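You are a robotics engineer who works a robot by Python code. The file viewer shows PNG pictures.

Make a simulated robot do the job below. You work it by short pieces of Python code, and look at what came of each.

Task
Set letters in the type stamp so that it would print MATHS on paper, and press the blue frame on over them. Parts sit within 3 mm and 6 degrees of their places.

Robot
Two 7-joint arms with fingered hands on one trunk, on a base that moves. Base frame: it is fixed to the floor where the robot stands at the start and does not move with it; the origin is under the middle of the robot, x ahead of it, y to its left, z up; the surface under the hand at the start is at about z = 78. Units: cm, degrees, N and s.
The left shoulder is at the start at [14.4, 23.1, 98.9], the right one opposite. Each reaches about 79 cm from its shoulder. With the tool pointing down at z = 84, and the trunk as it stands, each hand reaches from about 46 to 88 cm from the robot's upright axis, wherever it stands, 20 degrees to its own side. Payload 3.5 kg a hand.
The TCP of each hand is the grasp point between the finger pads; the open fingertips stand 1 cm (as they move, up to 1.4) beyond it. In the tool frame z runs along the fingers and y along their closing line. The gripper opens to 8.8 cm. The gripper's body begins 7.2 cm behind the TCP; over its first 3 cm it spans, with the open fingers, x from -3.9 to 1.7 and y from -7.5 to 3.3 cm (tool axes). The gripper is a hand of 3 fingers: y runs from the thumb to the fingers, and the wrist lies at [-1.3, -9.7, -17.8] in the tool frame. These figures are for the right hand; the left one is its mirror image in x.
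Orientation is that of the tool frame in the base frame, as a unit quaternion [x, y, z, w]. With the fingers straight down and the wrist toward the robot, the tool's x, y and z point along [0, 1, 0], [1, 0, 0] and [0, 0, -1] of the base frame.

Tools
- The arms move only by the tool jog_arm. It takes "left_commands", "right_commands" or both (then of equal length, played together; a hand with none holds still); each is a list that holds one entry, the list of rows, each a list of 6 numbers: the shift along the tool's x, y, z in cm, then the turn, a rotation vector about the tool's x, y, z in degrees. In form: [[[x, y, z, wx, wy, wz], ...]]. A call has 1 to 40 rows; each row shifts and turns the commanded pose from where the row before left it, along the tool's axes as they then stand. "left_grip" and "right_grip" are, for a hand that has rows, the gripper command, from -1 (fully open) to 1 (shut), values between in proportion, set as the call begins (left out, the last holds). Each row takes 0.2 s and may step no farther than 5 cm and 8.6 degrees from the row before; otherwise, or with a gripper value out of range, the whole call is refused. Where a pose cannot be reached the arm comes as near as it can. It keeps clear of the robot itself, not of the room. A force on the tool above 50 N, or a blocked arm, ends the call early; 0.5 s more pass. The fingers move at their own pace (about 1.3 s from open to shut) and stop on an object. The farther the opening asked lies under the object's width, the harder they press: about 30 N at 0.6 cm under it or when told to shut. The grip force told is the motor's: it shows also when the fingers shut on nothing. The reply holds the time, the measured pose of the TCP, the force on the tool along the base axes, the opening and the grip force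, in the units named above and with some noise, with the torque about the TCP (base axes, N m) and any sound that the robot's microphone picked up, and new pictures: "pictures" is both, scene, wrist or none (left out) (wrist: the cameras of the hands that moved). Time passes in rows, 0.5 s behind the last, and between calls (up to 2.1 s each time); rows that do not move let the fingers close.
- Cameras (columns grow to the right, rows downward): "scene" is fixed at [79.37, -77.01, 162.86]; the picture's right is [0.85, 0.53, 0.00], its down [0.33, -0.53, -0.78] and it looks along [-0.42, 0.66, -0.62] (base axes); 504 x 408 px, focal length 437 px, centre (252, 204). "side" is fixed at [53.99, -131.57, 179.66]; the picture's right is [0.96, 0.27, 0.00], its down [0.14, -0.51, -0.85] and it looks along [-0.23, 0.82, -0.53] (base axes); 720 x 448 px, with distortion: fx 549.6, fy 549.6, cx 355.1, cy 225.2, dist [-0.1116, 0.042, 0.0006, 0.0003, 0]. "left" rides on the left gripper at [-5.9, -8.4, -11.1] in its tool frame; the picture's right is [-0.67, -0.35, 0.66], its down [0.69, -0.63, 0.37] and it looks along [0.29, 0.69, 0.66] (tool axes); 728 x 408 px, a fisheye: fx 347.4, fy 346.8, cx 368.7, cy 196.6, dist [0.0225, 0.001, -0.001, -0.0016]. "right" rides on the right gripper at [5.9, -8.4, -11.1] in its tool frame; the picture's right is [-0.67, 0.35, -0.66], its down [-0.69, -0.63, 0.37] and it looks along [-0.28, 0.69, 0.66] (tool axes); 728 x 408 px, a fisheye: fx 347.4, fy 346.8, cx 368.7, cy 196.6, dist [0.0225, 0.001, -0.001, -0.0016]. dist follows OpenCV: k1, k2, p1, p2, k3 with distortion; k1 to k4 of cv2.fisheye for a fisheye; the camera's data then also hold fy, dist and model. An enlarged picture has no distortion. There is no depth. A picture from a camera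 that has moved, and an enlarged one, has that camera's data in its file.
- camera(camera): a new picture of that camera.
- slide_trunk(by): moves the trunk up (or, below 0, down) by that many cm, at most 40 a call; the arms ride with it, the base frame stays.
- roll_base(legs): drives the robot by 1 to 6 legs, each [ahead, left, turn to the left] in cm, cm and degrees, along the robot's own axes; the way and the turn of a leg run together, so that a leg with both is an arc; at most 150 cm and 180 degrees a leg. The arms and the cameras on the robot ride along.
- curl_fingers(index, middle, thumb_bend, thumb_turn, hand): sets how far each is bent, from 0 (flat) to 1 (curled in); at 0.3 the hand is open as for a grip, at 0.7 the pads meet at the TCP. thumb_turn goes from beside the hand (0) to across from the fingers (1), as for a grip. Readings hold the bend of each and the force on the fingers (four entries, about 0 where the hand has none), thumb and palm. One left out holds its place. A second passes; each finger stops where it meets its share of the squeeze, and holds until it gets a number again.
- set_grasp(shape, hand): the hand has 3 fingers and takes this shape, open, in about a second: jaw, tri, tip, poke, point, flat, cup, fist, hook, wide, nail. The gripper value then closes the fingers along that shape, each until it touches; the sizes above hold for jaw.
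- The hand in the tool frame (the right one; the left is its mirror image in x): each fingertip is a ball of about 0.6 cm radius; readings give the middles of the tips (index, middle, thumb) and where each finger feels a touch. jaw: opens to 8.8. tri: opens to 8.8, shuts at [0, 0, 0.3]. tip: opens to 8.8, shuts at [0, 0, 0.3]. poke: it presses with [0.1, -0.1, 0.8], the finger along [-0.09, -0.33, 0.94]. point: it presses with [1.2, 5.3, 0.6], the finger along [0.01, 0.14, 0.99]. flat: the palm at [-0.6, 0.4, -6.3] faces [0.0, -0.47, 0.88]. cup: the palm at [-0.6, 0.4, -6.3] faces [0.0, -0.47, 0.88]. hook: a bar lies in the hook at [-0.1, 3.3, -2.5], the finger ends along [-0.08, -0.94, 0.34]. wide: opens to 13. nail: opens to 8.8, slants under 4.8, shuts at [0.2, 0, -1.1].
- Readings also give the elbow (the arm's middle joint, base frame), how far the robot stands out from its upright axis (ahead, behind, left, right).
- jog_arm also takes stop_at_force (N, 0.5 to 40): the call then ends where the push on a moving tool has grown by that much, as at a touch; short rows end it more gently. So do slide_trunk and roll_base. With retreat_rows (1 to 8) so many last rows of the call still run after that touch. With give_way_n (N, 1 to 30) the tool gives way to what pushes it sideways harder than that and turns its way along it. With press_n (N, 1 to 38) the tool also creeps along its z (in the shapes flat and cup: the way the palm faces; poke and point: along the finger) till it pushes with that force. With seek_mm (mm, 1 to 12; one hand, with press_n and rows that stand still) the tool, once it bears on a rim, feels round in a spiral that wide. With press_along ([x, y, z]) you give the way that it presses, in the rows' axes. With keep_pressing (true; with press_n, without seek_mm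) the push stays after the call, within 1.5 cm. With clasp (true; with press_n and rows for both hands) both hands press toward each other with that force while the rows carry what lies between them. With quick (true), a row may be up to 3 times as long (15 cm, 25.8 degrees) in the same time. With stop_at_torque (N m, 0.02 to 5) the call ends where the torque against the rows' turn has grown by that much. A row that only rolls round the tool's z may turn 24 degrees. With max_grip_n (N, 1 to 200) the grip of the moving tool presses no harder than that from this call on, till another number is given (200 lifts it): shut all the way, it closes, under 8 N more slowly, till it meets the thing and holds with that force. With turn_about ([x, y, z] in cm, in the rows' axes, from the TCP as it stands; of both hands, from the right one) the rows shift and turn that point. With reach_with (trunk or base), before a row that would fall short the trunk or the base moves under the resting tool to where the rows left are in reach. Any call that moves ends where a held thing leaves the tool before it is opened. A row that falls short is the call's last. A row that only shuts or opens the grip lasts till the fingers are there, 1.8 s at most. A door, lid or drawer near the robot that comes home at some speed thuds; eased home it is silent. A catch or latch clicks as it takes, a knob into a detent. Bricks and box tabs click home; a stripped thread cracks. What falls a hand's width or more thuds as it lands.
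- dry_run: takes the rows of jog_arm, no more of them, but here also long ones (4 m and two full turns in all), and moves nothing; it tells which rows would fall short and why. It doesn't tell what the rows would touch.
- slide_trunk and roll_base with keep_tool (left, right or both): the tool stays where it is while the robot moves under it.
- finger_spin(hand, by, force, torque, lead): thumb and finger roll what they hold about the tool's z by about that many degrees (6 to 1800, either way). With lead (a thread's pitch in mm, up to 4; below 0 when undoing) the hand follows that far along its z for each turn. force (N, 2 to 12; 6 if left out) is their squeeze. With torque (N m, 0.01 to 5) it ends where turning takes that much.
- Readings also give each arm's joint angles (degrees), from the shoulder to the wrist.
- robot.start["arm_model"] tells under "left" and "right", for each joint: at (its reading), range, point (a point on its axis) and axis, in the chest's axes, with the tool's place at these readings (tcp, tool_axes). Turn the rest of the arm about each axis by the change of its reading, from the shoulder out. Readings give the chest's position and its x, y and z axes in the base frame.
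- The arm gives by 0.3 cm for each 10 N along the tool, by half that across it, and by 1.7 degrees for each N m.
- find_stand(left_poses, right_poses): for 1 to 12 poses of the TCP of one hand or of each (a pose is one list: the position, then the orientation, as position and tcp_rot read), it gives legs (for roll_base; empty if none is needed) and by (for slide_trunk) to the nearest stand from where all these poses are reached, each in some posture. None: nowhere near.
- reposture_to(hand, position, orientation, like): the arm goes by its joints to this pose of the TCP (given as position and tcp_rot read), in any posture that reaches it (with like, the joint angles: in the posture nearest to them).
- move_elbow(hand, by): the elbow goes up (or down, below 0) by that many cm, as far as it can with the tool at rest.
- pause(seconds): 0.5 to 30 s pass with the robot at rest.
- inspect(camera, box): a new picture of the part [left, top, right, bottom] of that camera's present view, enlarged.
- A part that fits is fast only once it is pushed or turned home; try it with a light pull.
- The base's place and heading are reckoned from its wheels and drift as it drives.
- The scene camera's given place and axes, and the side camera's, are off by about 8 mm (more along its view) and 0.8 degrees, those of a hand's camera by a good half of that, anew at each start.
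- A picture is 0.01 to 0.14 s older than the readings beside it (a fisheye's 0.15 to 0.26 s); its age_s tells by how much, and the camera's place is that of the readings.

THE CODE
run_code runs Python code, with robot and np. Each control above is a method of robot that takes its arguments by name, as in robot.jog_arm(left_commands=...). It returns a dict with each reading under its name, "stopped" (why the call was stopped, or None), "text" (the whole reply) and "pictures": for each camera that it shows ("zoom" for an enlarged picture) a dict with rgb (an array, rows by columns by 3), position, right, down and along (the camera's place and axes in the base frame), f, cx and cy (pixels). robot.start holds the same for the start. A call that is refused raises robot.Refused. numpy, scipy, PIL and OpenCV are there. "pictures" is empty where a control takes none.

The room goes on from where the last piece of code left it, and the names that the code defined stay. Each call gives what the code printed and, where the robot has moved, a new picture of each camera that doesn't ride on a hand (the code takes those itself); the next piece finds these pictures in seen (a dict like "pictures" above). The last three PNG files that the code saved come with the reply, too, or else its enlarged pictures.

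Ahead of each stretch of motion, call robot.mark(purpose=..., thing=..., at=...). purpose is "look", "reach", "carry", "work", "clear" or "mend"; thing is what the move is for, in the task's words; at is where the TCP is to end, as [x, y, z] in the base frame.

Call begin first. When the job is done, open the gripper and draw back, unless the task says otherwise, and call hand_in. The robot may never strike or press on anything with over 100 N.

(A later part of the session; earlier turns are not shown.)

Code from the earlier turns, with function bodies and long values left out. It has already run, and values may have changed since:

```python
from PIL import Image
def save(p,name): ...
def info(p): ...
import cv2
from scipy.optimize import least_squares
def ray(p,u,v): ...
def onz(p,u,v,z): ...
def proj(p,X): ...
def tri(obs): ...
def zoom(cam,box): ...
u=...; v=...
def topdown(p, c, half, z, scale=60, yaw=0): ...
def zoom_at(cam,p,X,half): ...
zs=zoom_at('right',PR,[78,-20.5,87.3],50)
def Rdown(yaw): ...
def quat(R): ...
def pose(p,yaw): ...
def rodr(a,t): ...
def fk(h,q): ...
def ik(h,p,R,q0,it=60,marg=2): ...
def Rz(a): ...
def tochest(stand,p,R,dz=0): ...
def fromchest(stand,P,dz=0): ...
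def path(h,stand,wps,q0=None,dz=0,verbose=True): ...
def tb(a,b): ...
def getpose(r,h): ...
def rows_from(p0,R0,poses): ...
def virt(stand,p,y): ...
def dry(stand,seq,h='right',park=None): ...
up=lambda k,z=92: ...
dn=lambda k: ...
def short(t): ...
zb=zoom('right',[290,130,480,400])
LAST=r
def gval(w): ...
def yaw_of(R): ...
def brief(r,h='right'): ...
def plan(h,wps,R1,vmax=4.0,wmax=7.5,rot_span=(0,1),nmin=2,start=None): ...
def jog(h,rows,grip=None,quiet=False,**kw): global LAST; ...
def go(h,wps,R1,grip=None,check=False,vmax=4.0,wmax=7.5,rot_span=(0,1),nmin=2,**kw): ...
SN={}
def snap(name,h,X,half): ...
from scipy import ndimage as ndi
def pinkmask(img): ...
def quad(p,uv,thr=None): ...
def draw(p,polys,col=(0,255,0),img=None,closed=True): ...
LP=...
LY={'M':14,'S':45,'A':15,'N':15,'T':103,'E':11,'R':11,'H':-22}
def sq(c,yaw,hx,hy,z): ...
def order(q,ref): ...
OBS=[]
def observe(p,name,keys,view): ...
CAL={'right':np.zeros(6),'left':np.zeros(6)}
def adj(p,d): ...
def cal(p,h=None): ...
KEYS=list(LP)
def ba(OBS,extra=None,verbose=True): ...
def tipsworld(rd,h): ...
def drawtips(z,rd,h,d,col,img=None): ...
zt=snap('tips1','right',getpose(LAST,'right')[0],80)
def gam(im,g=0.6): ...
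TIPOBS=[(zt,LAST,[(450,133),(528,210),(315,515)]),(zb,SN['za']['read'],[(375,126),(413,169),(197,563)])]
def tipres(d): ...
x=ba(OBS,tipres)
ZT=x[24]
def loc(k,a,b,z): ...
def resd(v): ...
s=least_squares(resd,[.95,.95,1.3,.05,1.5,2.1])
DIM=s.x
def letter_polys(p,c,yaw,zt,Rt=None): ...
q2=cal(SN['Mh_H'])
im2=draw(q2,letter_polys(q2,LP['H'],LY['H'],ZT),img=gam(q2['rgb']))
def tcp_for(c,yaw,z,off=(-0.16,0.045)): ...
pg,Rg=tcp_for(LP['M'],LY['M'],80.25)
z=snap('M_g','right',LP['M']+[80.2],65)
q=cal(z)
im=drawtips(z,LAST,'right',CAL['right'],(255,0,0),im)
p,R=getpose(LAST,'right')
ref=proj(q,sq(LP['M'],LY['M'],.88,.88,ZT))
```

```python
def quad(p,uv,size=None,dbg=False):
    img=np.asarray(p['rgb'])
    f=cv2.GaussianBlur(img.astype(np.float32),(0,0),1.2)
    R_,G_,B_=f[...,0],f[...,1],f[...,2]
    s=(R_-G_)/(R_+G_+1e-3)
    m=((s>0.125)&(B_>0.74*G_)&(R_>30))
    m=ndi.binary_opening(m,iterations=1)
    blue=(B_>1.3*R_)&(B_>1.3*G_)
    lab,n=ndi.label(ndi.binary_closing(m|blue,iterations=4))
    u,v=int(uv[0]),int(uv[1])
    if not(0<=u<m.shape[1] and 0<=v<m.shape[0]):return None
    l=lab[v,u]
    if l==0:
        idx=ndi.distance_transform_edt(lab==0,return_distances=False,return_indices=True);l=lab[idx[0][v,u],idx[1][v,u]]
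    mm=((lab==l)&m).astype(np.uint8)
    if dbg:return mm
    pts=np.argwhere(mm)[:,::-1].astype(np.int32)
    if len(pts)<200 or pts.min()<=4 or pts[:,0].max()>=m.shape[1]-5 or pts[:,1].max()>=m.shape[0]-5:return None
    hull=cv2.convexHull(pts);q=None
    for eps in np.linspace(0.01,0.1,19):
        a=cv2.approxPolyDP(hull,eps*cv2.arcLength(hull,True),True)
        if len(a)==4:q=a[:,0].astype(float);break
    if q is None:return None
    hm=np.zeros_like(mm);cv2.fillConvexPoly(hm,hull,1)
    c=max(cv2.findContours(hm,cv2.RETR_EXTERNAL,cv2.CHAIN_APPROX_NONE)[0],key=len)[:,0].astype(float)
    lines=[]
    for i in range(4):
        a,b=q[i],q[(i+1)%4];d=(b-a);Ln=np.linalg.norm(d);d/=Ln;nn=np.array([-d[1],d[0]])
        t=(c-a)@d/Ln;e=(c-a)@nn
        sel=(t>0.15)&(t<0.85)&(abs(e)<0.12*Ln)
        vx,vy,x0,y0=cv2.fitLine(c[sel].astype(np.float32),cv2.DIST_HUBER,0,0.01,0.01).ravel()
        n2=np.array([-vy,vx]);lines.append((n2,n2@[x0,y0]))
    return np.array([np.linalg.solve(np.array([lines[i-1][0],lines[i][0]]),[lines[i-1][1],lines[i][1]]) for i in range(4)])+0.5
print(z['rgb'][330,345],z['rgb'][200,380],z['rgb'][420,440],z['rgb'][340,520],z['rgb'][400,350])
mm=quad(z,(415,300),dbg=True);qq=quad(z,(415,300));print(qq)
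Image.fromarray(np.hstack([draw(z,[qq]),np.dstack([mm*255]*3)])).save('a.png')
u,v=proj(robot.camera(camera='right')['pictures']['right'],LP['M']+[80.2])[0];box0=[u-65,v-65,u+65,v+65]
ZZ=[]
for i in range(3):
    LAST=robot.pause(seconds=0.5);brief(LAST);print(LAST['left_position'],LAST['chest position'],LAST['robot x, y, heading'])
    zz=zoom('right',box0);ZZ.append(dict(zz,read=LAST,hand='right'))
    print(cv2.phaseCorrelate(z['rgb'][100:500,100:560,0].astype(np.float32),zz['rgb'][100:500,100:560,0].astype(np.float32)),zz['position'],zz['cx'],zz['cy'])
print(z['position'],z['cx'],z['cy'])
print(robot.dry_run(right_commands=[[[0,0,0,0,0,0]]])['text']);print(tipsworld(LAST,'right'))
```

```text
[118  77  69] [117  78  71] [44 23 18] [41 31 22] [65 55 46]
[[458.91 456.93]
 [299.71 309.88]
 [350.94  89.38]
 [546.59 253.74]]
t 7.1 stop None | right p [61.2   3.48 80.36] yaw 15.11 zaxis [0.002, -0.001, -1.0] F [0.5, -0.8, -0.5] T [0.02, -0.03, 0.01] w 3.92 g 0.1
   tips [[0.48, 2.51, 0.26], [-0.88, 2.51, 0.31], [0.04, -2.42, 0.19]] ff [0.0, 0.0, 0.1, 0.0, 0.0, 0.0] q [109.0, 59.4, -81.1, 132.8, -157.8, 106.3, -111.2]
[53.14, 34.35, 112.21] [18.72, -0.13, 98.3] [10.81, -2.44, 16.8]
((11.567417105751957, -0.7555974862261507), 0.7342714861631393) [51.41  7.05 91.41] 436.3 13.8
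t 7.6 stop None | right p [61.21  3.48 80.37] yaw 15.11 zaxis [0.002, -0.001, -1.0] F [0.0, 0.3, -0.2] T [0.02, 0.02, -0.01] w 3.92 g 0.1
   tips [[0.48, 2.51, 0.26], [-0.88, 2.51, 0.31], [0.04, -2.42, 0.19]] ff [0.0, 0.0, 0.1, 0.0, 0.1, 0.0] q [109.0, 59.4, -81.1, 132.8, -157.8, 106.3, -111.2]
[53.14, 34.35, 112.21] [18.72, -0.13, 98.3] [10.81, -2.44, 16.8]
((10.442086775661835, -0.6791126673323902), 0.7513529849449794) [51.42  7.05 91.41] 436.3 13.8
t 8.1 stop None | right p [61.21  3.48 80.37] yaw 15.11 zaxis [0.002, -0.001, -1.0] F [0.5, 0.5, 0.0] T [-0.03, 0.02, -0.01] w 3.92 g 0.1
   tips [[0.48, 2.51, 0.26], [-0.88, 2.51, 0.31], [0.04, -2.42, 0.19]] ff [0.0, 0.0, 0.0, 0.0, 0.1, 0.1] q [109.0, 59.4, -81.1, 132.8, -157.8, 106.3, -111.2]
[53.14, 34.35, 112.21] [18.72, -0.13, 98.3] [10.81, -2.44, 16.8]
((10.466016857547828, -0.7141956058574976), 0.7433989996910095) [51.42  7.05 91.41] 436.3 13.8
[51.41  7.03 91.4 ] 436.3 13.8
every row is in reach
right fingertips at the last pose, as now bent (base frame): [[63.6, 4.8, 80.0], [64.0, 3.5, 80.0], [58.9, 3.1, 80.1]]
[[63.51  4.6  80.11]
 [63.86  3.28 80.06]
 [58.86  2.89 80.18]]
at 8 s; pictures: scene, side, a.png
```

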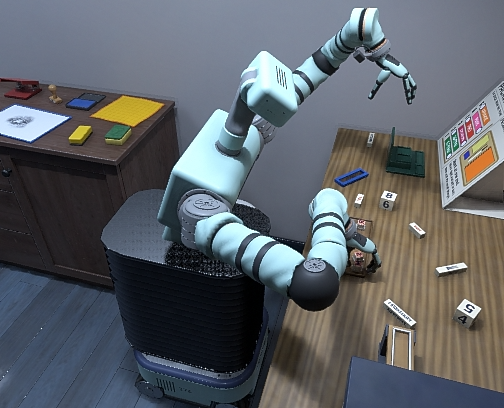

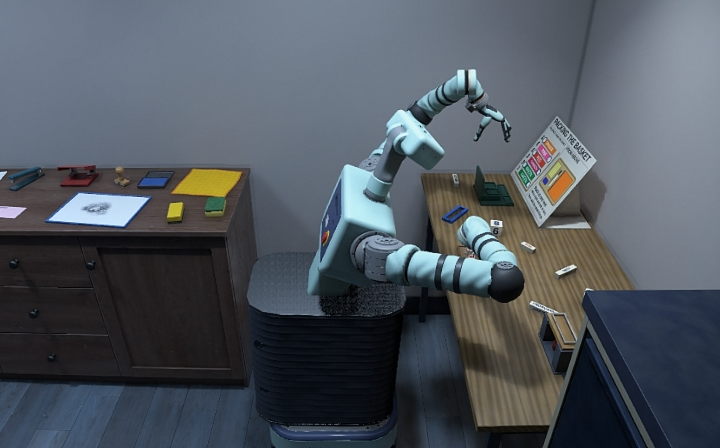

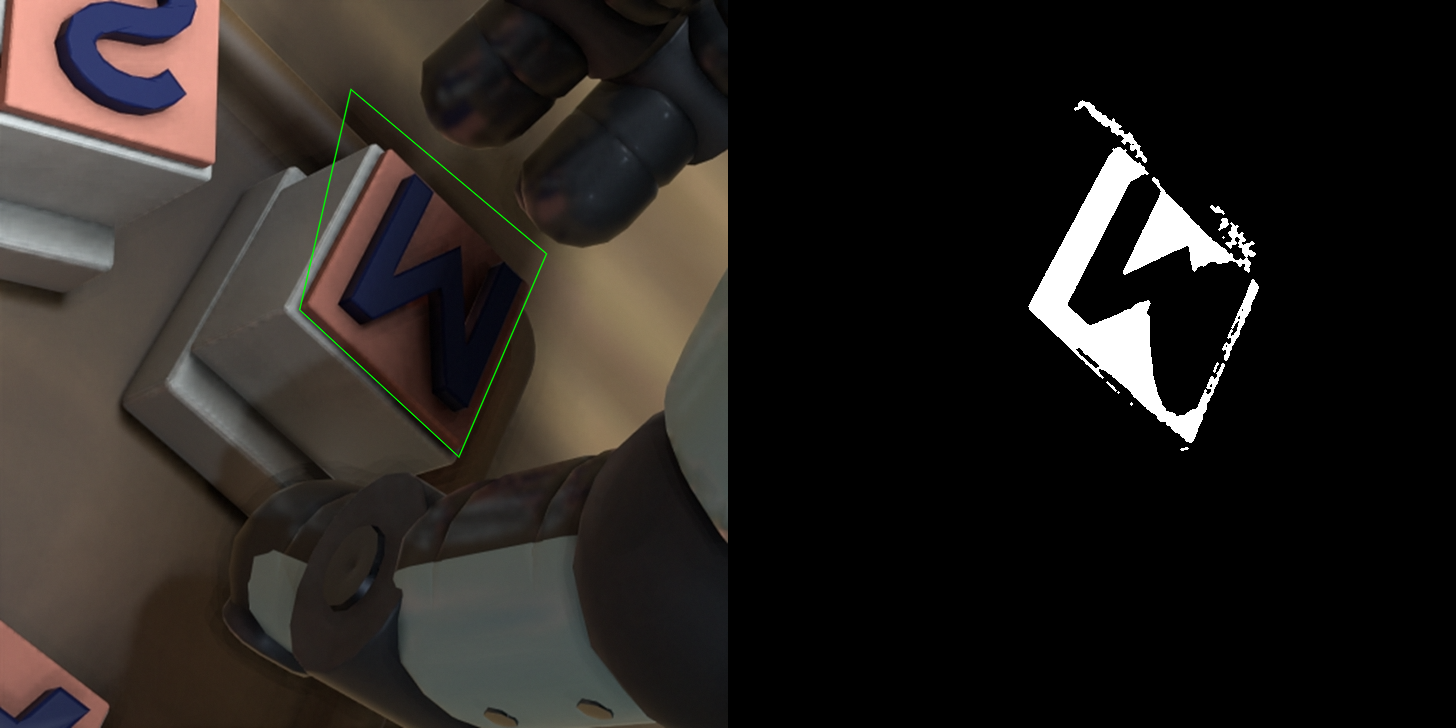

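```python
def pmask(p):
    img=np.asarray(p['rgb']);f=cv2.GaussianBlur(img.astype(np.float32),(0,0),1.2)
    R_,G_,B_=f[...,0],f[...,1],f[...,2]
    s=(R_-G_)/(R_+G_+1e-3);thr=np.interp(R_,[30,70,120,200],[0.22,0.19,0.15,0.115])
    m=ndi.binary_opening((s>thr)&(B_>np.interp(R_,[50,100],[0.5,0.75])*G_)&(R_>18),iterations=1)
    return m,(B_>1.3*R_)&(B_>1.3*G_)
def quad(p,uv,ref=None,dbg=False):
    m,blue=pmask(p)
    if ref is not None:
        roi=np.zeros(m.shape,np.uint8);c=ref.mean(0);cv2.fillConvexPoly(roi,np.round(c+(ref-c)*1.12).astype(np.int32),1)
        m=m&(roi>0);mm=m.astype(np.uint8)
    else:
        lab,n=ndi.label(ndi.binary_closing(m|blue,iterations=4))
        u,v=int(uv[0]),int(uv[1])
        if not(0<=u<m.shape[1] and 0<=v<m.shape[0]):return None
        l=lab[v,u]
        if l==0:
            idx=ndi.distance_transform_edt(lab==0,return_distances=False,return_indices=True);l=lab[idx[0][v,u],idx[1][v,u]]
        mm=((lab==l)&m).astype(np.uint8)
    if dbg:return mm
    pts=np.argwhere(mm)[:,::-1].astype(np.int32)
    if len(pts)<200 or pts.min()<=4 or pts[:,0].max()>=m.shape[1]-5 or pts[:,1].max()>=m.shape[0]-5:return None
    hull=cv2.convexHull(pts);q=None
    for eps in np.linspace(0.01,0.1,19):
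        a=cv2.approxPolyDP(hull,eps*cv2.arcLength(hull,True),True)
        if len(a)==4:q=a[:,0].astype(float);break
    if q is None:return None
    hm=np.zeros_like(mm);cv2.fillConvexPoly(hm,hull,1)
    c=max(cv2.findContours(hm,cv2.RETR_EXTERNAL,cv2.CHAIN_APPROX_NONE)[0],key=len)[:,0].astype(float)
    lines=[]
    for i in range(4):
        a,b=q[i],q[(i+1)%4];d=(b-a);Ln=np.linalg.norm(d);d/=Ln;nn=np.array([-d[1],d[0]])
        t=(c-a)@d/Ln;e=(c-a)@nn
        sel=(t>0.15)&(t<0.85)&(abs(e)<0.12*Ln)
        vx,vy,x0,y0=cv2.fitLine(c[sel].astype(np.float32),cv2.DIST_HUBER,0,0.01,0.01).ravel()
        n2=np.array([-vy,vx]);lines.append((n2,n2@[x0,y0]))
    return np.array([np.linalg.solve(np.array([lines[i-1][0],lines[i][0]]),[lines[i-1][1],lines[i][1]]) for i in range(4)])+0.5
def observe(p,keys,view):
    out=[];pc=cal(p)
    for k in keys:
        ref=proj(pc,sq(LP[k],LY[k],.88,.88,ZT))
        try:q=quad(p,ref.mean(0))
        except Exception as e:q=None
        if q is None or np.linalg.norm(q.mean(0)-ref.mean(0))>0.7*np.linalg.norm(ref[0]-ref[1]):continue
        q=order(q,ref);OBS.append(dict(p=p,k=k,q=q,view=view));out.append(q)
    return draw(p,out,img=gam(p['rgb'],.7))
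def sheet(ims,name,n=4,s=480):
    ims=[cv2.resize(i,(s,s),interpolation=cv2.INTER_AREA) for i in ims]
    while len(ims)%n:ims.append(ims[0]*0)
    Image.fromarray(np.vstack([np.hstack(ims[i:i+n]) for i in range(0,len(ims),n)])).save(name)
ims=[]
for k in 'MSANTERH':
    zz=snap('Mg_'+k,'right',LP[k]+[80.3],60);ims.append(observe(zz,[k],'Mg'))
sheet(ims,'a.png')
VS={'L0':[.7]*6,'stand':[.2,.2,.2,.25,.25,.25],'Mh':[.15,.15,.15,.2,.2,.2]}
def ba(OBS,extra=None,verbose=True):
    views=sorted({o['view'] for o in OBS})
    x0=np.r_[np.array([LP[k]+[LY[k]] for k in KEYS]).ravel(),ZT,0.88,CAL['right'],np.zeros(6*len(views))]
    def res(x):
        L=x[:24].reshape(8,3);z,hs=x[24:26];d=x[26:32];V=x[32:].reshape(-1,6);out=[d[:3]/0.4,d[3:]/0.35]
        for v,e in zip(views,V): out.append(e/VS.get(v,[.05,.05,.05,.12,.12,.12]))
        for o in OBS:
            e=V[views.index(o['view'])];p=adj(o['p'],e+(0 if o['view']=='L0' else d));l=L[KEYS.index(o['k'])]
            X=sq(l[:2],l[2],hs,hs,z);uv=proj(p,X)
            dep=(X.mean(0)-p['position'])@p['along']
            out.append(((uv-o['q'])*dep/p['f']).ravel()/0.025)
        if extra: out.append(extra(d))
        return np.concatenate(out)
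    s=least_squares(res,x0,loss='soft_l1');x=s.x;cov=np.linalg.inv(s.jac.T@s.jac);sd=np.sqrt(np.diag(cov))
    if verbose:
        print('rms',np.sqrt(np.mean(s.fun**2)),'z,hs',x[24:26].round(3).tolist(),sd[24:26],'cal',x[26:32],sd[26:32])
        for i,k in enumerate(KEYS):print(k,x[3*i:3*i+3],sd[3*i:3*i+3])
        for i,v in enumerate(views):print(v,x[32+6*i:38+6*i])
    return x
TIPOBS.append((z,z['read'],[(492,80),(586,180),(313,565)]))
x=ba(OBS,tipres)
```

```text
rms 0.9880969452033859 z,hs [80.62, 0.877] [0.22 0.01] cal [-0.51  0.26 -0.09 -0.31  0.18 -0.39] [0.07 0.11 0.22 0.31 0.21 0.27]
M [60.92  3.76 15.07] [0.22 0.1  0.51]
S [59.88  6.89 44.66] [0.21 0.09 0.53]
A [55.6   4.02 16.14] [0.19 0.11 0.55]
N [53.77  8.65 16.54] [0.18 0.11 0.51]
T [ 56.45  12.68 102.69] [0.19 0.11 0.47]
E [52.55 13.4  10.86] [0.18 0.13 0.5 ]
R [55.91 19.31 12.1 ] [0.21 0.17 0.5 ]
H [ 51.7   17.87 -21.83] [0.19 0.17 0.55]
L0 [ 1.05 -0.03  0.17 -0.18  0.2   0.18]
Mg [ 0.03 -0.    0.01  0.03  0.03 -0.01]
Mh [-0.18 -0.02 -0.06 -0.06 -0.05 -0.05]
stand [-0.38 -0.01 -0.13 -0.08  0.07 -0.08]
at 8 s; pictures: a.png
```

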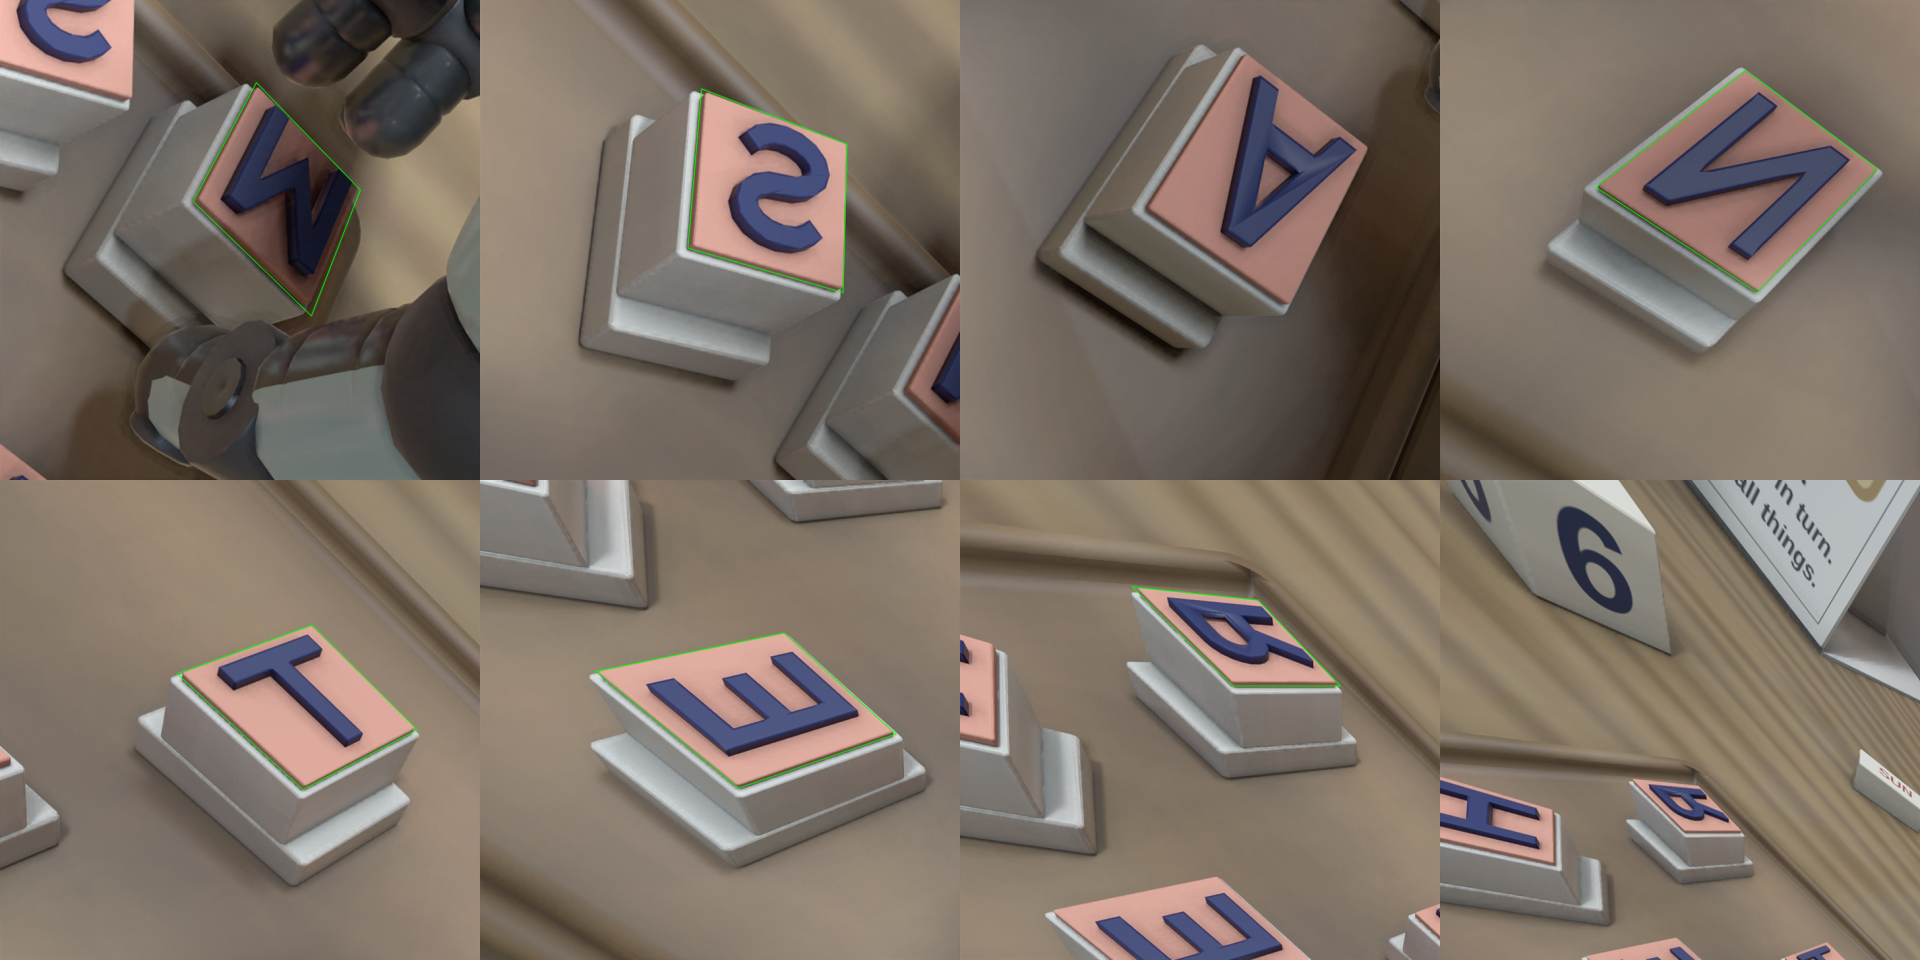

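```python
def take(x):
    global ZT
    CAL['right']=x[26:32].copy();ZT=x[24]
    for i,k in enumerate(KEYS):LP[k]=list(x[3*i:3*i+2]);LY[k]=x[3*i+2]
take(x)
Z6=[0.,0.,0.,0.,0.,0.]
pg,Rg=tcp_for(LP['M'],LY['M'],80.25);print(pg)
rows=plan('right',[pg],Rg,nmin=2)+[Z6];print(np.sum(rows,0))
r=jog('right',rows)
p,R=getpose(LAST,'right');print('letter in tool',R.T@(np.array(LP['M']+[ZT])-p))
z=snap('M_g2','right',LP['M']+[80.2],65);q=cal(z)
im=draw(q,[proj(q,sq(LP['M'],LY['M'],.88,.88,ZT))],img=gam(q['rgb']));im=drawtips(z,LAST,'right',CAL['right'],(255,0,0),im)
Image.fromarray(im).save('a.png')
```

```text
[60.84  3.9  80.25]
[ 0.5  -0.25  0.12  0.07  0.09  0.04]
t 8.7 stop None | right p [61.06  4.06 80.21] yaw 15.11 zaxis [0.004, -0.001, -1.0] F [-0.2, -1.0, 0.7] T [0.01, 0.0, 0.02] w 3.92 g 0.0
   tips [[0.48, 2.51, 0.26], [-0.88, 2.51, 0.31], [0.04, -2.42, 0.19]] ff [0.1, 0.0, 0.1, 0.0, 0.0, 0.0] q [109.3, 58.3, -81.3, 132.5, -158.1, 106.9, -110.7]
letter in tool [-0.26 -0.21 -0.41]
at 9 s; pictures: scene, side, a.png
```

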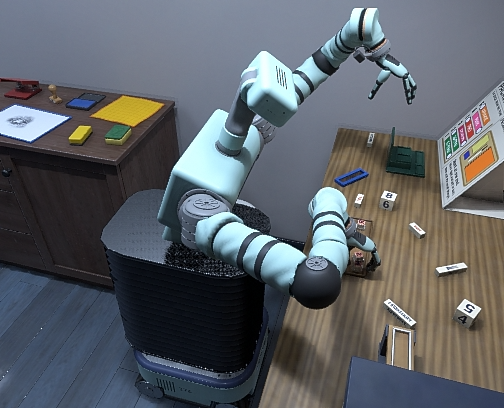

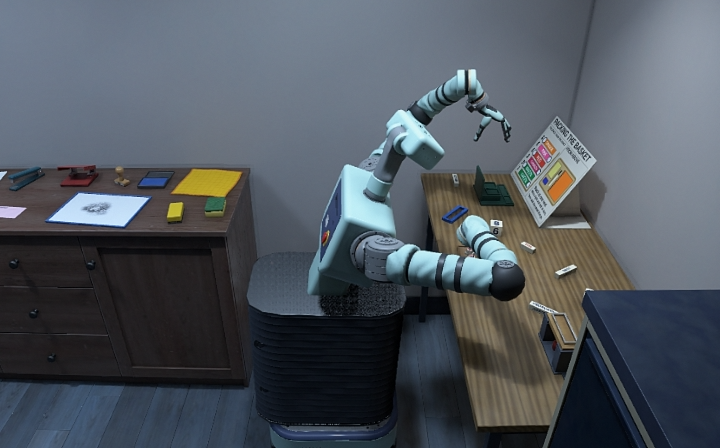

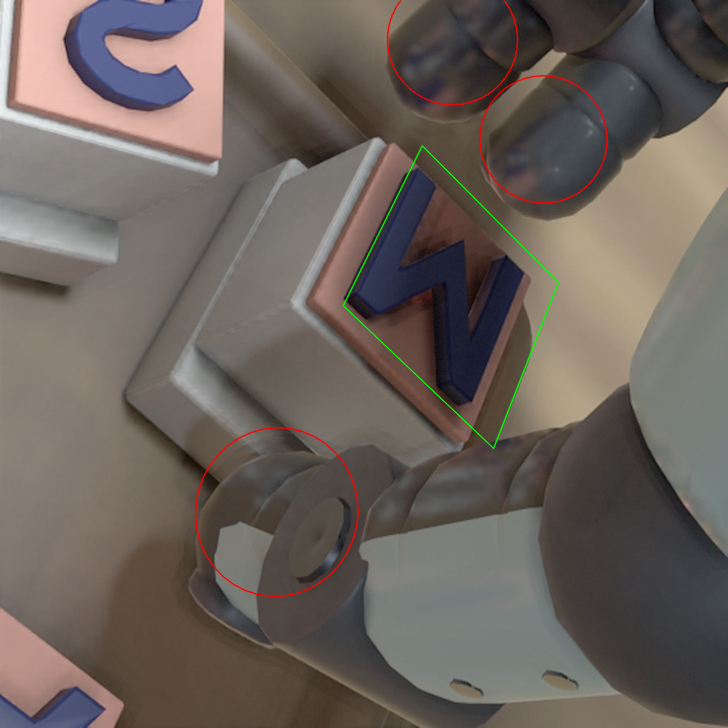

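```python
def camtool(pic,rd,h='right'):
    p,R=getpose(rd,h);return R.T@(np.array(pic['position'])-p),R.T@np.array(pic['along']),R.T@np.array(pic['right'])
for n in ['za','M_h','M_g','Mg_M','M_g2']:
    print(n,[np.round(a,3).tolist() for a in camtool(SN[n],SN[n]['read'])],SN[n]['age_s'],SN[n]['position'])
z=snap('M_g3','right',LP['M']+[80.2],65);q=cal(z)
print([np.round(a,3).tolist() for a in camtool(z,LAST)],z['position'])
im=draw(q,[proj(q,sq(LP['M'],LY['M'],.88,.88,ZT))],img=gam(q['rgb']));im=drawtips(z,LAST,'right',CAL['right'],(255,0,0),im)
Image.fromarray(im).save('a.png')
c=robot.camera(camera='right');print(c['text'],c['taken'])
print(robot.dry_run(right_commands=[[Z6]])['text'])
```

```text
za [[6.001, -8.436, -11.158], [-0.285, 0.695, 0.659], [-0.67, 0.348, -0.656]] 0.252 [ 56.6   -6.04 124.75]
M_h [[5.815, -8.316, -10.985], [-0.288, 0.694, 0.66], [-0.671, 0.345, -0.656]] 0.227 [51.74  7.81 97.76]
M_g [[5.972, -8.51, -11.06], [-0.286, 0.695, 0.66], [-0.67, 0.347, -0.656]] 0.239 [51.41  7.03 91.4 ]
Mg_M [[5.982, -8.507, -11.06], [-0.286, 0.695, 0.66], [-0.67, 0.347, -0.656]] 0.232 [51.42  7.05 91.41]
M_g2 [[5.829, -8.578, -11.096], [-0.286, 0.694, 0.661], [-0.67, 0.348, -0.655]] 0.25 [51.21  7.46 91.26]
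[[5.829, -8.578, -11.096], [-0.286, 0.694, 0.661], [-0.67, 0.348, -0.655]] [51.21  7.46 91.26]
taken 
every row is in reach
right fingertips at the last pose, as now bent (base frame): [[63.3, 5.3, 79.9], [63.6, 3.9, 79.9], [58.6, 3.5, 80.0]]
at 9 s; pictures: scene, side, a.png
```

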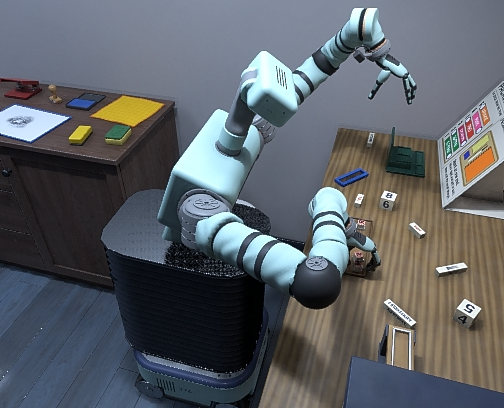

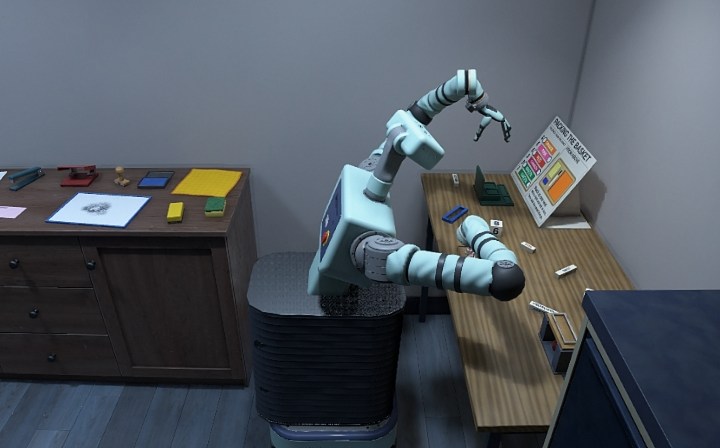

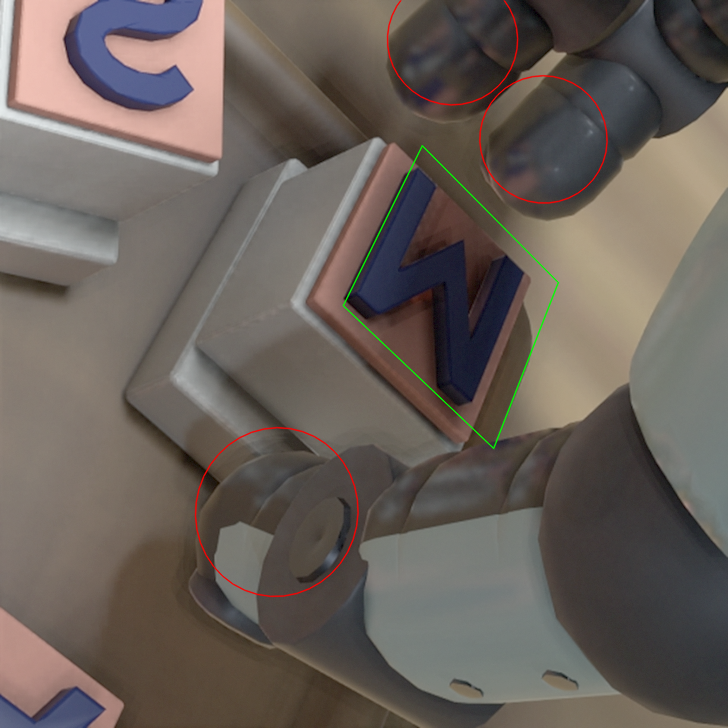

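```python
LAST=robot.pause(seconds=0.5);brief(LAST)
z4=snap('M_g4','right',LP['M']+[80.2],65)
print(z4['position'],z4['cx'],z4['cy'],z['cx'],z['cy'])
print(cv2.phaseCorrelate(z['rgb'][100:420,100:480,0].astype(np.float32),z4['rgb'][100:420,100:480,0].astype(np.float32)))
# camera in the tool frame, fixed
ms=[camtool(SN[n],SN[n]['read']) for n in ['za','M_h','M_g','M_g2']]
def mount(h):
    s=1 if h=='right' else -1
    al=np.array([-0.286*s,0.6945,0.660]);rt=np.array([-0.670,0.3475*s,-0.656*s])
    al/=np.linalg.norm(al);rt-=al*(al@rt);rt/=np.linalg.norm(rt)
    return dict(position=np.array([5.9*s,-8.43,-11.08]),right=rt,down=np.cross(al,rt),along=al)
def intool(z,h=None,d=None):
    h=h or z['hand'];q=dict(z);q.update(mount(h));return adj(q,CAL[h] if d is None else d)
def tipres(d):
    out=[]
    for zz,rd,uv in TIPOBS:
        q=intool(zz,'right',d);T=np.array(rd['right_fingertips']);dep=(T-q['position'])@q['along']
        out.append((((proj(q,T)-np.array(uv))*dep[:,None]/q['f'])/np.array([.08,.08,.15])[:,None]).ravel())
    return np.concatenate(out)
print(tipres(CAL['right']))
def drawtips_t(z,img,col=(255,0,0),rd=None):
    q=intool(z)
    for T in np.array((rd or z['read'])[z['hand']+'_fingertips']):
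        v=T-q['position'];v/=np.linalg.norm(v);a=np.cross(v,[0,0,1]);a/=np.linalg.norm(a);b=np.cross(v,a)
        t=np.linspace(0,2*np.pi,40)[:,None];draw(z,[proj(q,T+0.6*(np.cos(t)*a+np.sin(t)*b))],col,img)
    return img
HS=0.877
def fit_tool(z,uv,ref=None):
    q=intool(z);c=quad(z,uv,ref)
    X0=onz(q,*c.mean(0),-0.4);c=order(c,proj(q,sq(X0,90,HS,HS,X0[2])))
    s=least_squares(lambda v:(proj(q,sq(v[:2],90+v[3],HS,HS,v[2]))-c).ravel(),np.r_[X0,0])
    return s.x,c,s.fun
ims=[]
for zz in [ZZ[-1],z,z4]:
    v,c,f=fit_tool(zz,(415,300));print(v,f,onz(intool(zz),*c.mean(0),-0.4))
    ims.append(drawtips_t(zz,draw(zz,[c],img=gam(zz['rgb']))))
sheet(ims,'a.png',3,600)
```

```text
t 9.2 stop None | right p [61.07  4.04 80.21] yaw 15.11 zaxis [0.002, -0.001, -1.0] F [1.1, -0.5, 1.4] T [0.03, -0.01, 0.0] w 3.92 g 0.0
   tips [[0.48, 2.51, 0.26], [-0.88, 2.51, 0.31], [0.04, -2.42, 0.19]] ff [0.0, 0.0, 0.0, 0.1, 0.0, 0.1] q [109.3, 58.3, -81.3, 132.5, -158.1, 106.9, -110.7]
[51.21  7.44 91.27] 407.9 -12.3 402.2 -12.3
((0.08786643803927063, -6.120083822767214), 0.08399705657114585)
[ 0.54 -0.85 -0.12 -0.42 -0.18 -0.2   0.17 -0.64 -0.11 -0.81 -0.45  0.34 -0.73  0.3  -1.03  0.31 -0.21 -0.11]
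[ 0.66 -0.76 -0.99 -0.26] [ 7.42 -0.46 -6.15 -5.14 -1.59  5.81  1.05 -0.51] [ 0.35 -0.32 -0.4 ]
[ 0.31 -0.6  -0.82  0.04] [ 3.25 -0.43 -1.74 -2.01 -1.31  1.58  0.12  0.8 ] [ 0.08 -0.29 -0.4 ]
[ 0.32 -0.78 -1.15  1.19] [  6.67   7.02   4.17 -11.83  -9.38   4.8   -0.57   0.45] [-0.11 -0.2  -0.4 ]
at 9 s; pictures: scene, side, a.png
```

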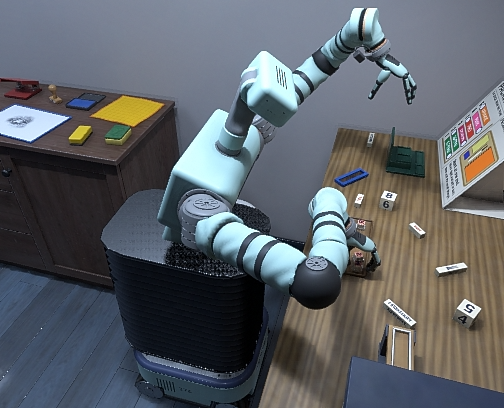

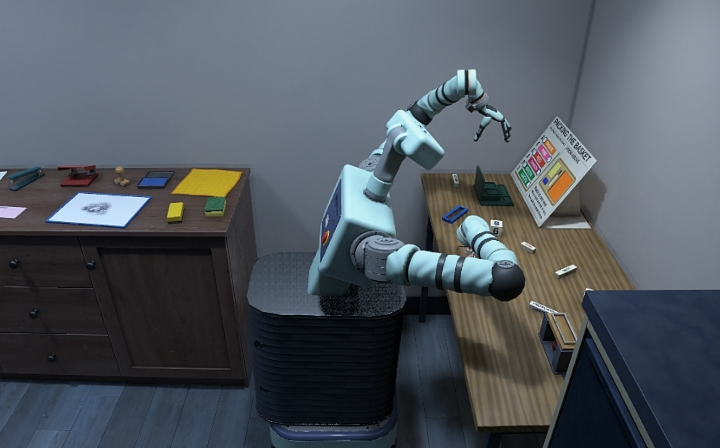

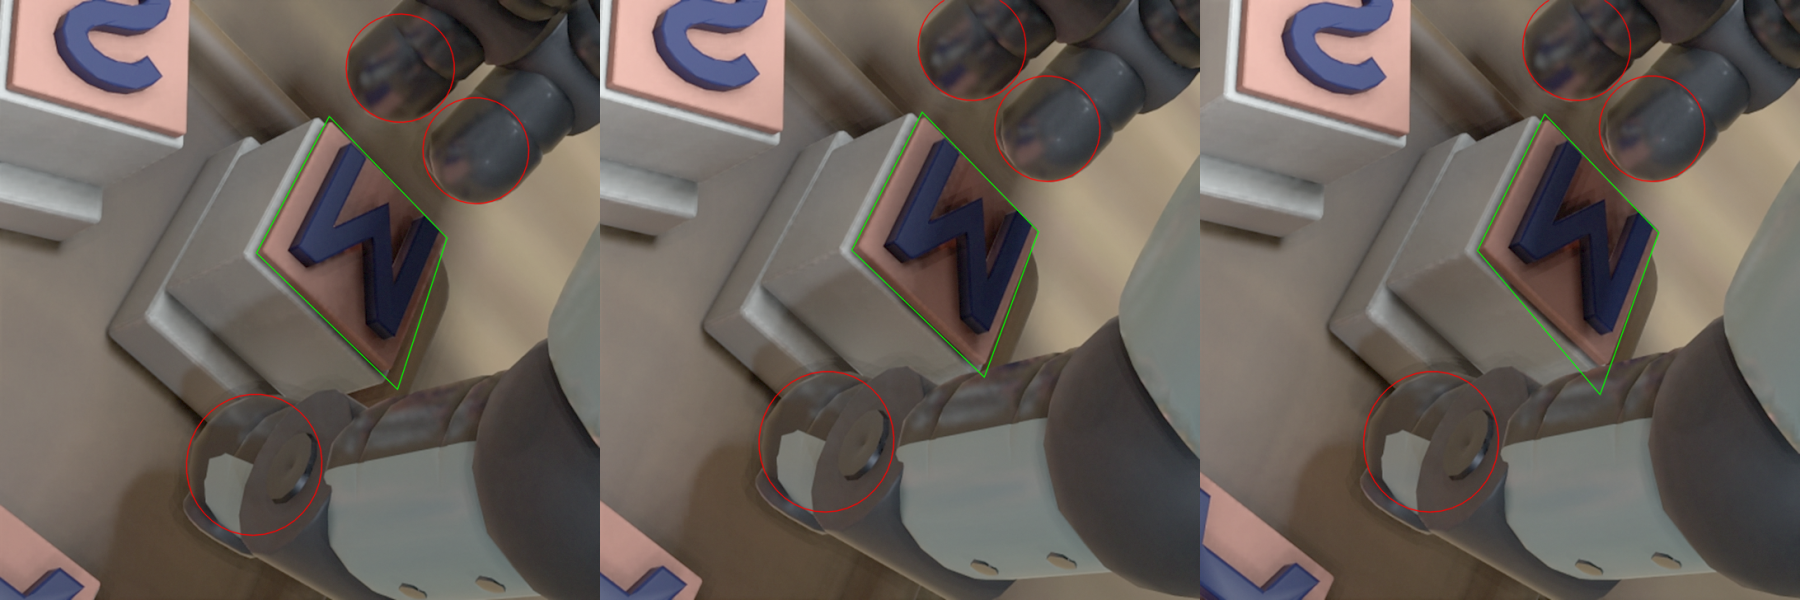

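```python
r=jog('right',[Z6],grip=1.0,max_grip_n=12)
print(r['text'])
def snap_t(name,h,X,half):
    full=robot.camera(camera=h)['pictures'][h]
    u,v=proj(intool(full,h),X)[0]
    z=dict(zoom(h,[u-half,v-half,u+half,v+half]));z['read']=LAST;z['hand']=h;SN[name]=z;return z
z=snap_t('M_c','right',[0,0,0.3],61)
Image.fromarray(drawtips_t(z,gam(z['rgb']))).save('a.png')
```

```text
t 10.9 stop None | right p [61.06  4.04 80.24] yaw 15.11 zaxis [0.002, -0.001, -1.0] F [0.1, 0.0, 1.1] T [0.0, 0.0, -0.02] w 1.56 g 12.2
   tips [[0.45, 1.09, 0.32], [-0.95, 1.2, 0.28], [0.0, -1.63, 0.21]] ff [6.4, 2.0, 0.1, 0.1, 8.5, 0.0] q [109.3, 58.3, -81.3, 132.5, -158.0, 106.9, -110.7]
t: 10.9
left_position: [53.13, 34.35, 112.22]
left_tcp_rot: [0.595, 0.803, 0.0, 0.0]
left_force: [-0.5, 0.4, -0.4]
left_mean force: [-0.05, 0.02, -0.03]
left_wrist_torque: [0.0, -0.02, -0.02]
left_grip_width: 8.76
left_grasp_force: 0.2
left_shape: jaw
left_bend: [0.3, 0.3, 0.3, 0.97]
left_finger forces: [0.0, 0.0, 0.1, 0.0, 0.0, 0.1]
left_fingertips: [[-0.53, 4.79, 0.15], [0.97, 5.02, 0.24], [-0.02, -4.95, 0.08]]
left_joint angles: [130.9, 81.2, -54.0, 103.6, 142.7, -132.8, 102.3]
left_elbow: [27.11, 48.91, 112.79]
right_position: [61.06, 4.04, 80.24]
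right_tcp_rot: [0.608, 0.794, 0.0, 0.001]
right_force: [0.1, 0.0, 1.1]
right_mean force: [0.16, -0.1, 0.21]
right_wrist_torque: [0.0, 0.0, -0.02]
right_grip_width: 1.56
right_grasp_force: 12.2
right_shape: jaw
right_bend: [0.66, 0.65, 0.61, 1.0]
right_finger forces: [6.4, 2.0, 0.1, 0.1, 8.5, 0.0]
right_fingertips: [[0.45, 1.09, 0.32], [-0.95, 1.2, 0.28], [0.0, -1.63, 0.21]]
right_touch: [[0.45, 0.74, 0.3], [-0.92, 0.64, 0.3], [-0.03, -1.2, 0.18]]
right_joint angles: [109.3, 58.3, -81.3, 132.5, -158.0, 106.9, -110.7]
right_elbow: [60.4, -26.77, 103.03]
right joints allow a turn about the tool's z of: [310.0, -60.0]
trunk travel left (down, up): [-7.9, 37.5]
robot x, y, heading: [10.81, -2.44, 16.8]
stands out: [57.6, 26.3, 51.8, 44.0]
chest position: [18.71, -0.13, 98.3]
chest axes: [[0.8913, 0.2696, -0.3646], [-0.2897, 0.9571, -0.0005], [0.3488, 0.1061, 0.9312]]
at 11 s; pictures: scene, side, a.png
```

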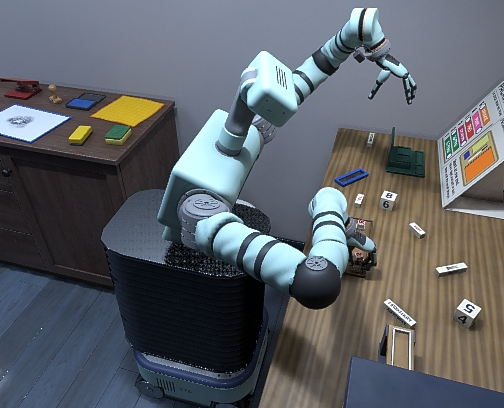

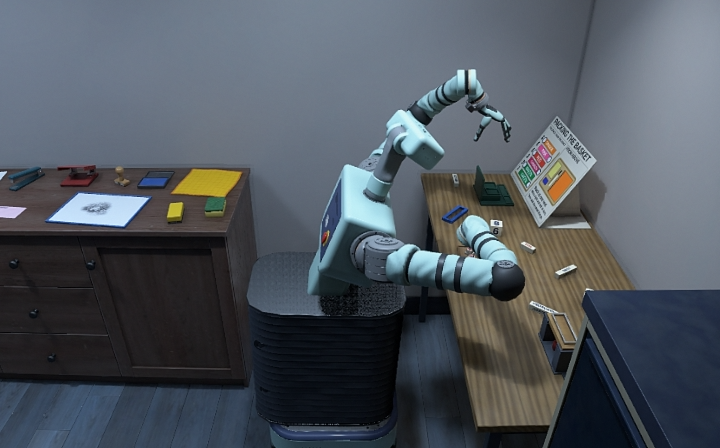

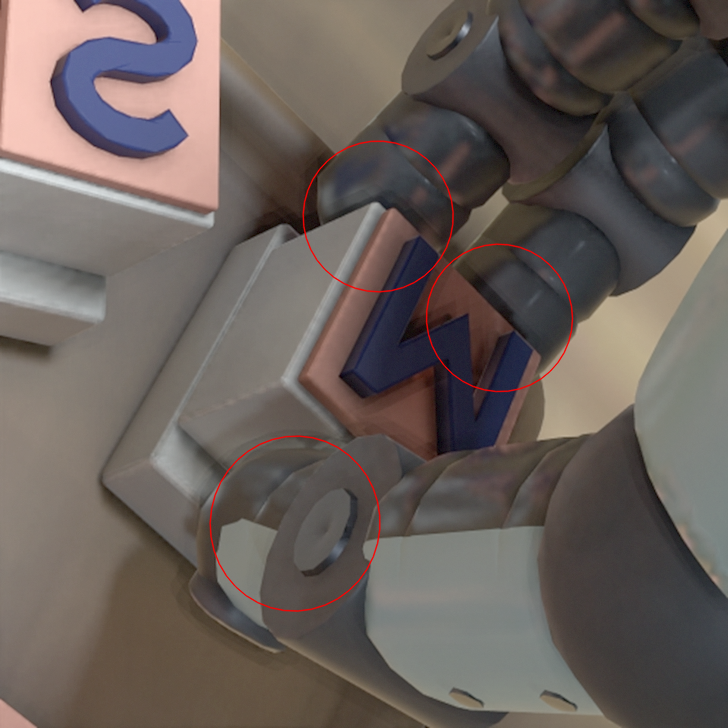

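```python
zs_c=adj(zs,CAL['right'])
for zz in (87.0,87.3):
    C=np.array([onz(zs_c,u,v,zz) for u,v in [(157,281),(211,167),(613,441),(579,556)]]);print(C,C.mean(0),np.linalg.norm(C[0]-C[3]),np.linalg.norm(C[1]-C[2]),np.linalg.norm(C[0]-C[1]),np.degrees(np.arctan2(*(C[0]+C[1]-C[2]-C[3])[[1,0]]))-90)
SC=C.mean(0);SY=15.0
def slot(i,pitch=1.97): # 0 = M
    b=(2-i)*pitch;return np.array([SC[0]-b*np.sin(np.radians(SY)),SC[1]+b*np.cos(np.radians(SY))])
ph,Rh=tcp_for(slot(0),SY,91.3,off=(-0.15,-0.25));print(ph)
robot.mark(purpose='carry',thing='letter M',at=[float(ph[0]),float(ph[1]),88.3])
p0,_=getpose(LAST,'right')
rows=plan('right',[p0+[0,0,3],p0+[2.5,-3.5,9],ph+[-4,5,2.2],ph],Rh,vmax=3.5)+[Z6]*3
print(short(robot.dry_run(right_commands=[rows])['text']))
r=jog('right',rows)
z=snap_t('M_s1','right',[0,0,1.5],70);save(z,'a.png')
save(robot.camera(camera='right')['pictures']['right'],'b.png')
```

```text
[[ 74.76 -15.97  87.  ]
 [ 78.03 -15.06  87.  ]
 [ 80.97 -25.32  87.  ]
 [ 77.66 -26.24  87.  ]] [ 77.85 -20.65  87.  ] 10.675186711144994 10.679770731851988 3.3954848642330155 15.887995576002723
[[ 74.49 -15.98  87.3 ]
 [ 77.74 -15.07  87.3 ]
 [ 80.66 -25.25  87.3 ]
 [ 77.37 -26.17  87.3 ]] [ 77.57 -20.62  87.3 ] 10.589511020062234 10.594058250860767 3.368233770629135 15.887995576002638
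[ 76.75 -16.6   91.3 ]
every row is in reach
t 15.1 stop None | right p [ 76.68 -16.57  91.39] yaw 14.95 zaxis [-0.003, 0.002, -1.0] F [-0.3, -0.1, -1.0] T [0.04, -0.06, 0.01] w 1.39 g 11.6
   tips [[0.39, 1.02, 0.24], [-1.02, 1.08, 0.31], [0.0, -1.63, 0.21]] ff [8.8, 2.6, 0.0, 0.1, 11.4, 0.0] q [103.4, 96.9, -67.3, 112.2, -121.9, 80.3, -155.5]
at 15 s; pictures: scene, side, a.png, b.png
```

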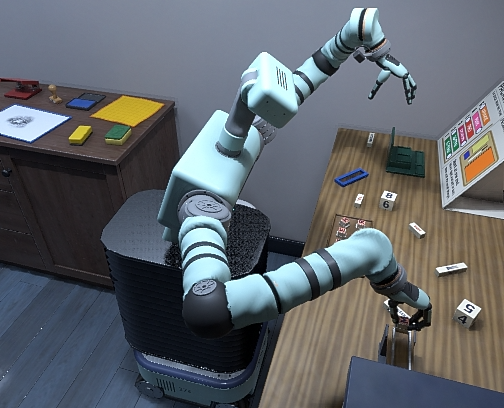

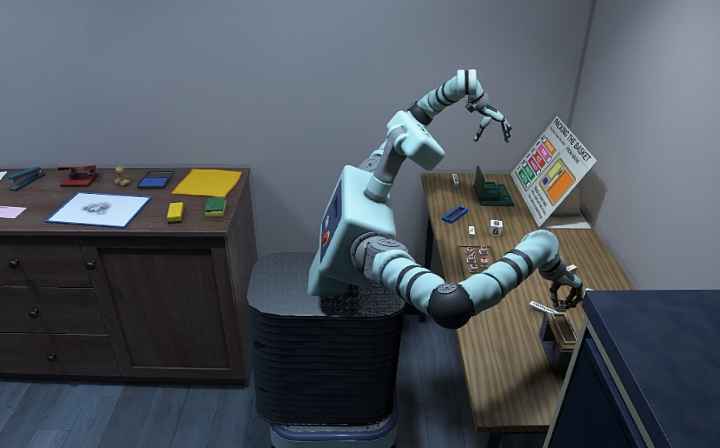

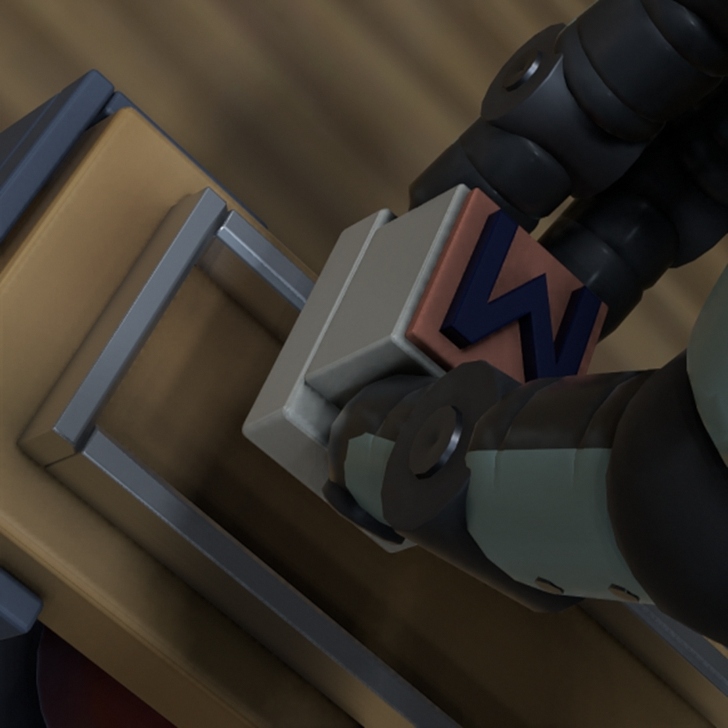

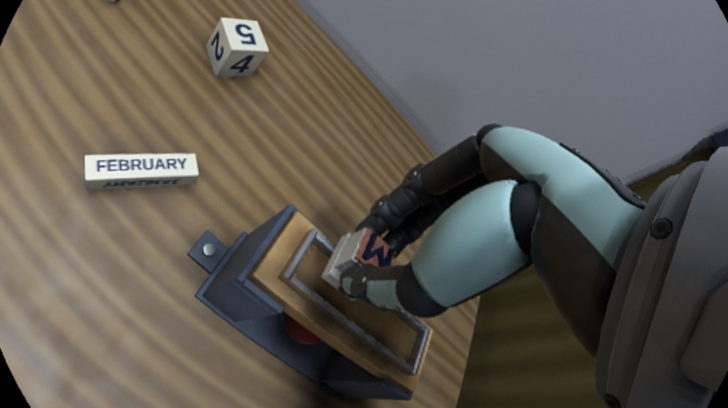

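```python
def grid(im,step=50):
    im=np.ascontiguousarray(im.copy())
    for k in range(0,im.shape[1],step):
        cv2.line(im,(k,0),(k,6),(255,255,0),1)
        if k%100==0:cv2.putText(im,str(k),(k+2,18),0,0.4,(255,255,0),1)
    for k in range(0,im.shape[0],step):
        cv2.line(im,(0,k),(6,k),(255,255,0),1)
        if k%100==0:cv2.putText(im,str(k),(8,k+4),0,0.4,(255,255,0),1)
    return im
def snapb(name,h,box):
    z=dict(zoom(h,box));z['read']=LAST;z['hand']=h;SN[name]=z;return z
a=snapb('Ms_L','right',[310,215,400,305]);b=snapb('Ms_e1','right',[265,215,345,295]);c=snapb('Ms_e2','right',[365,300,445,380])
for zz,n in [(a,'a'),(b,'b'),(c,'c')]:Image.fromarray(grid(gam(zz['rgb'],.55))).save(n+'.png')
print(LAST['right_touch'])
```

```text
[[0.4, 0.74, 0.32], [-1.03, 0.65, 0.29], [0.01, -1.2, 0.21]]
at 15 s; pictures: a.png, b.png, c.png
```

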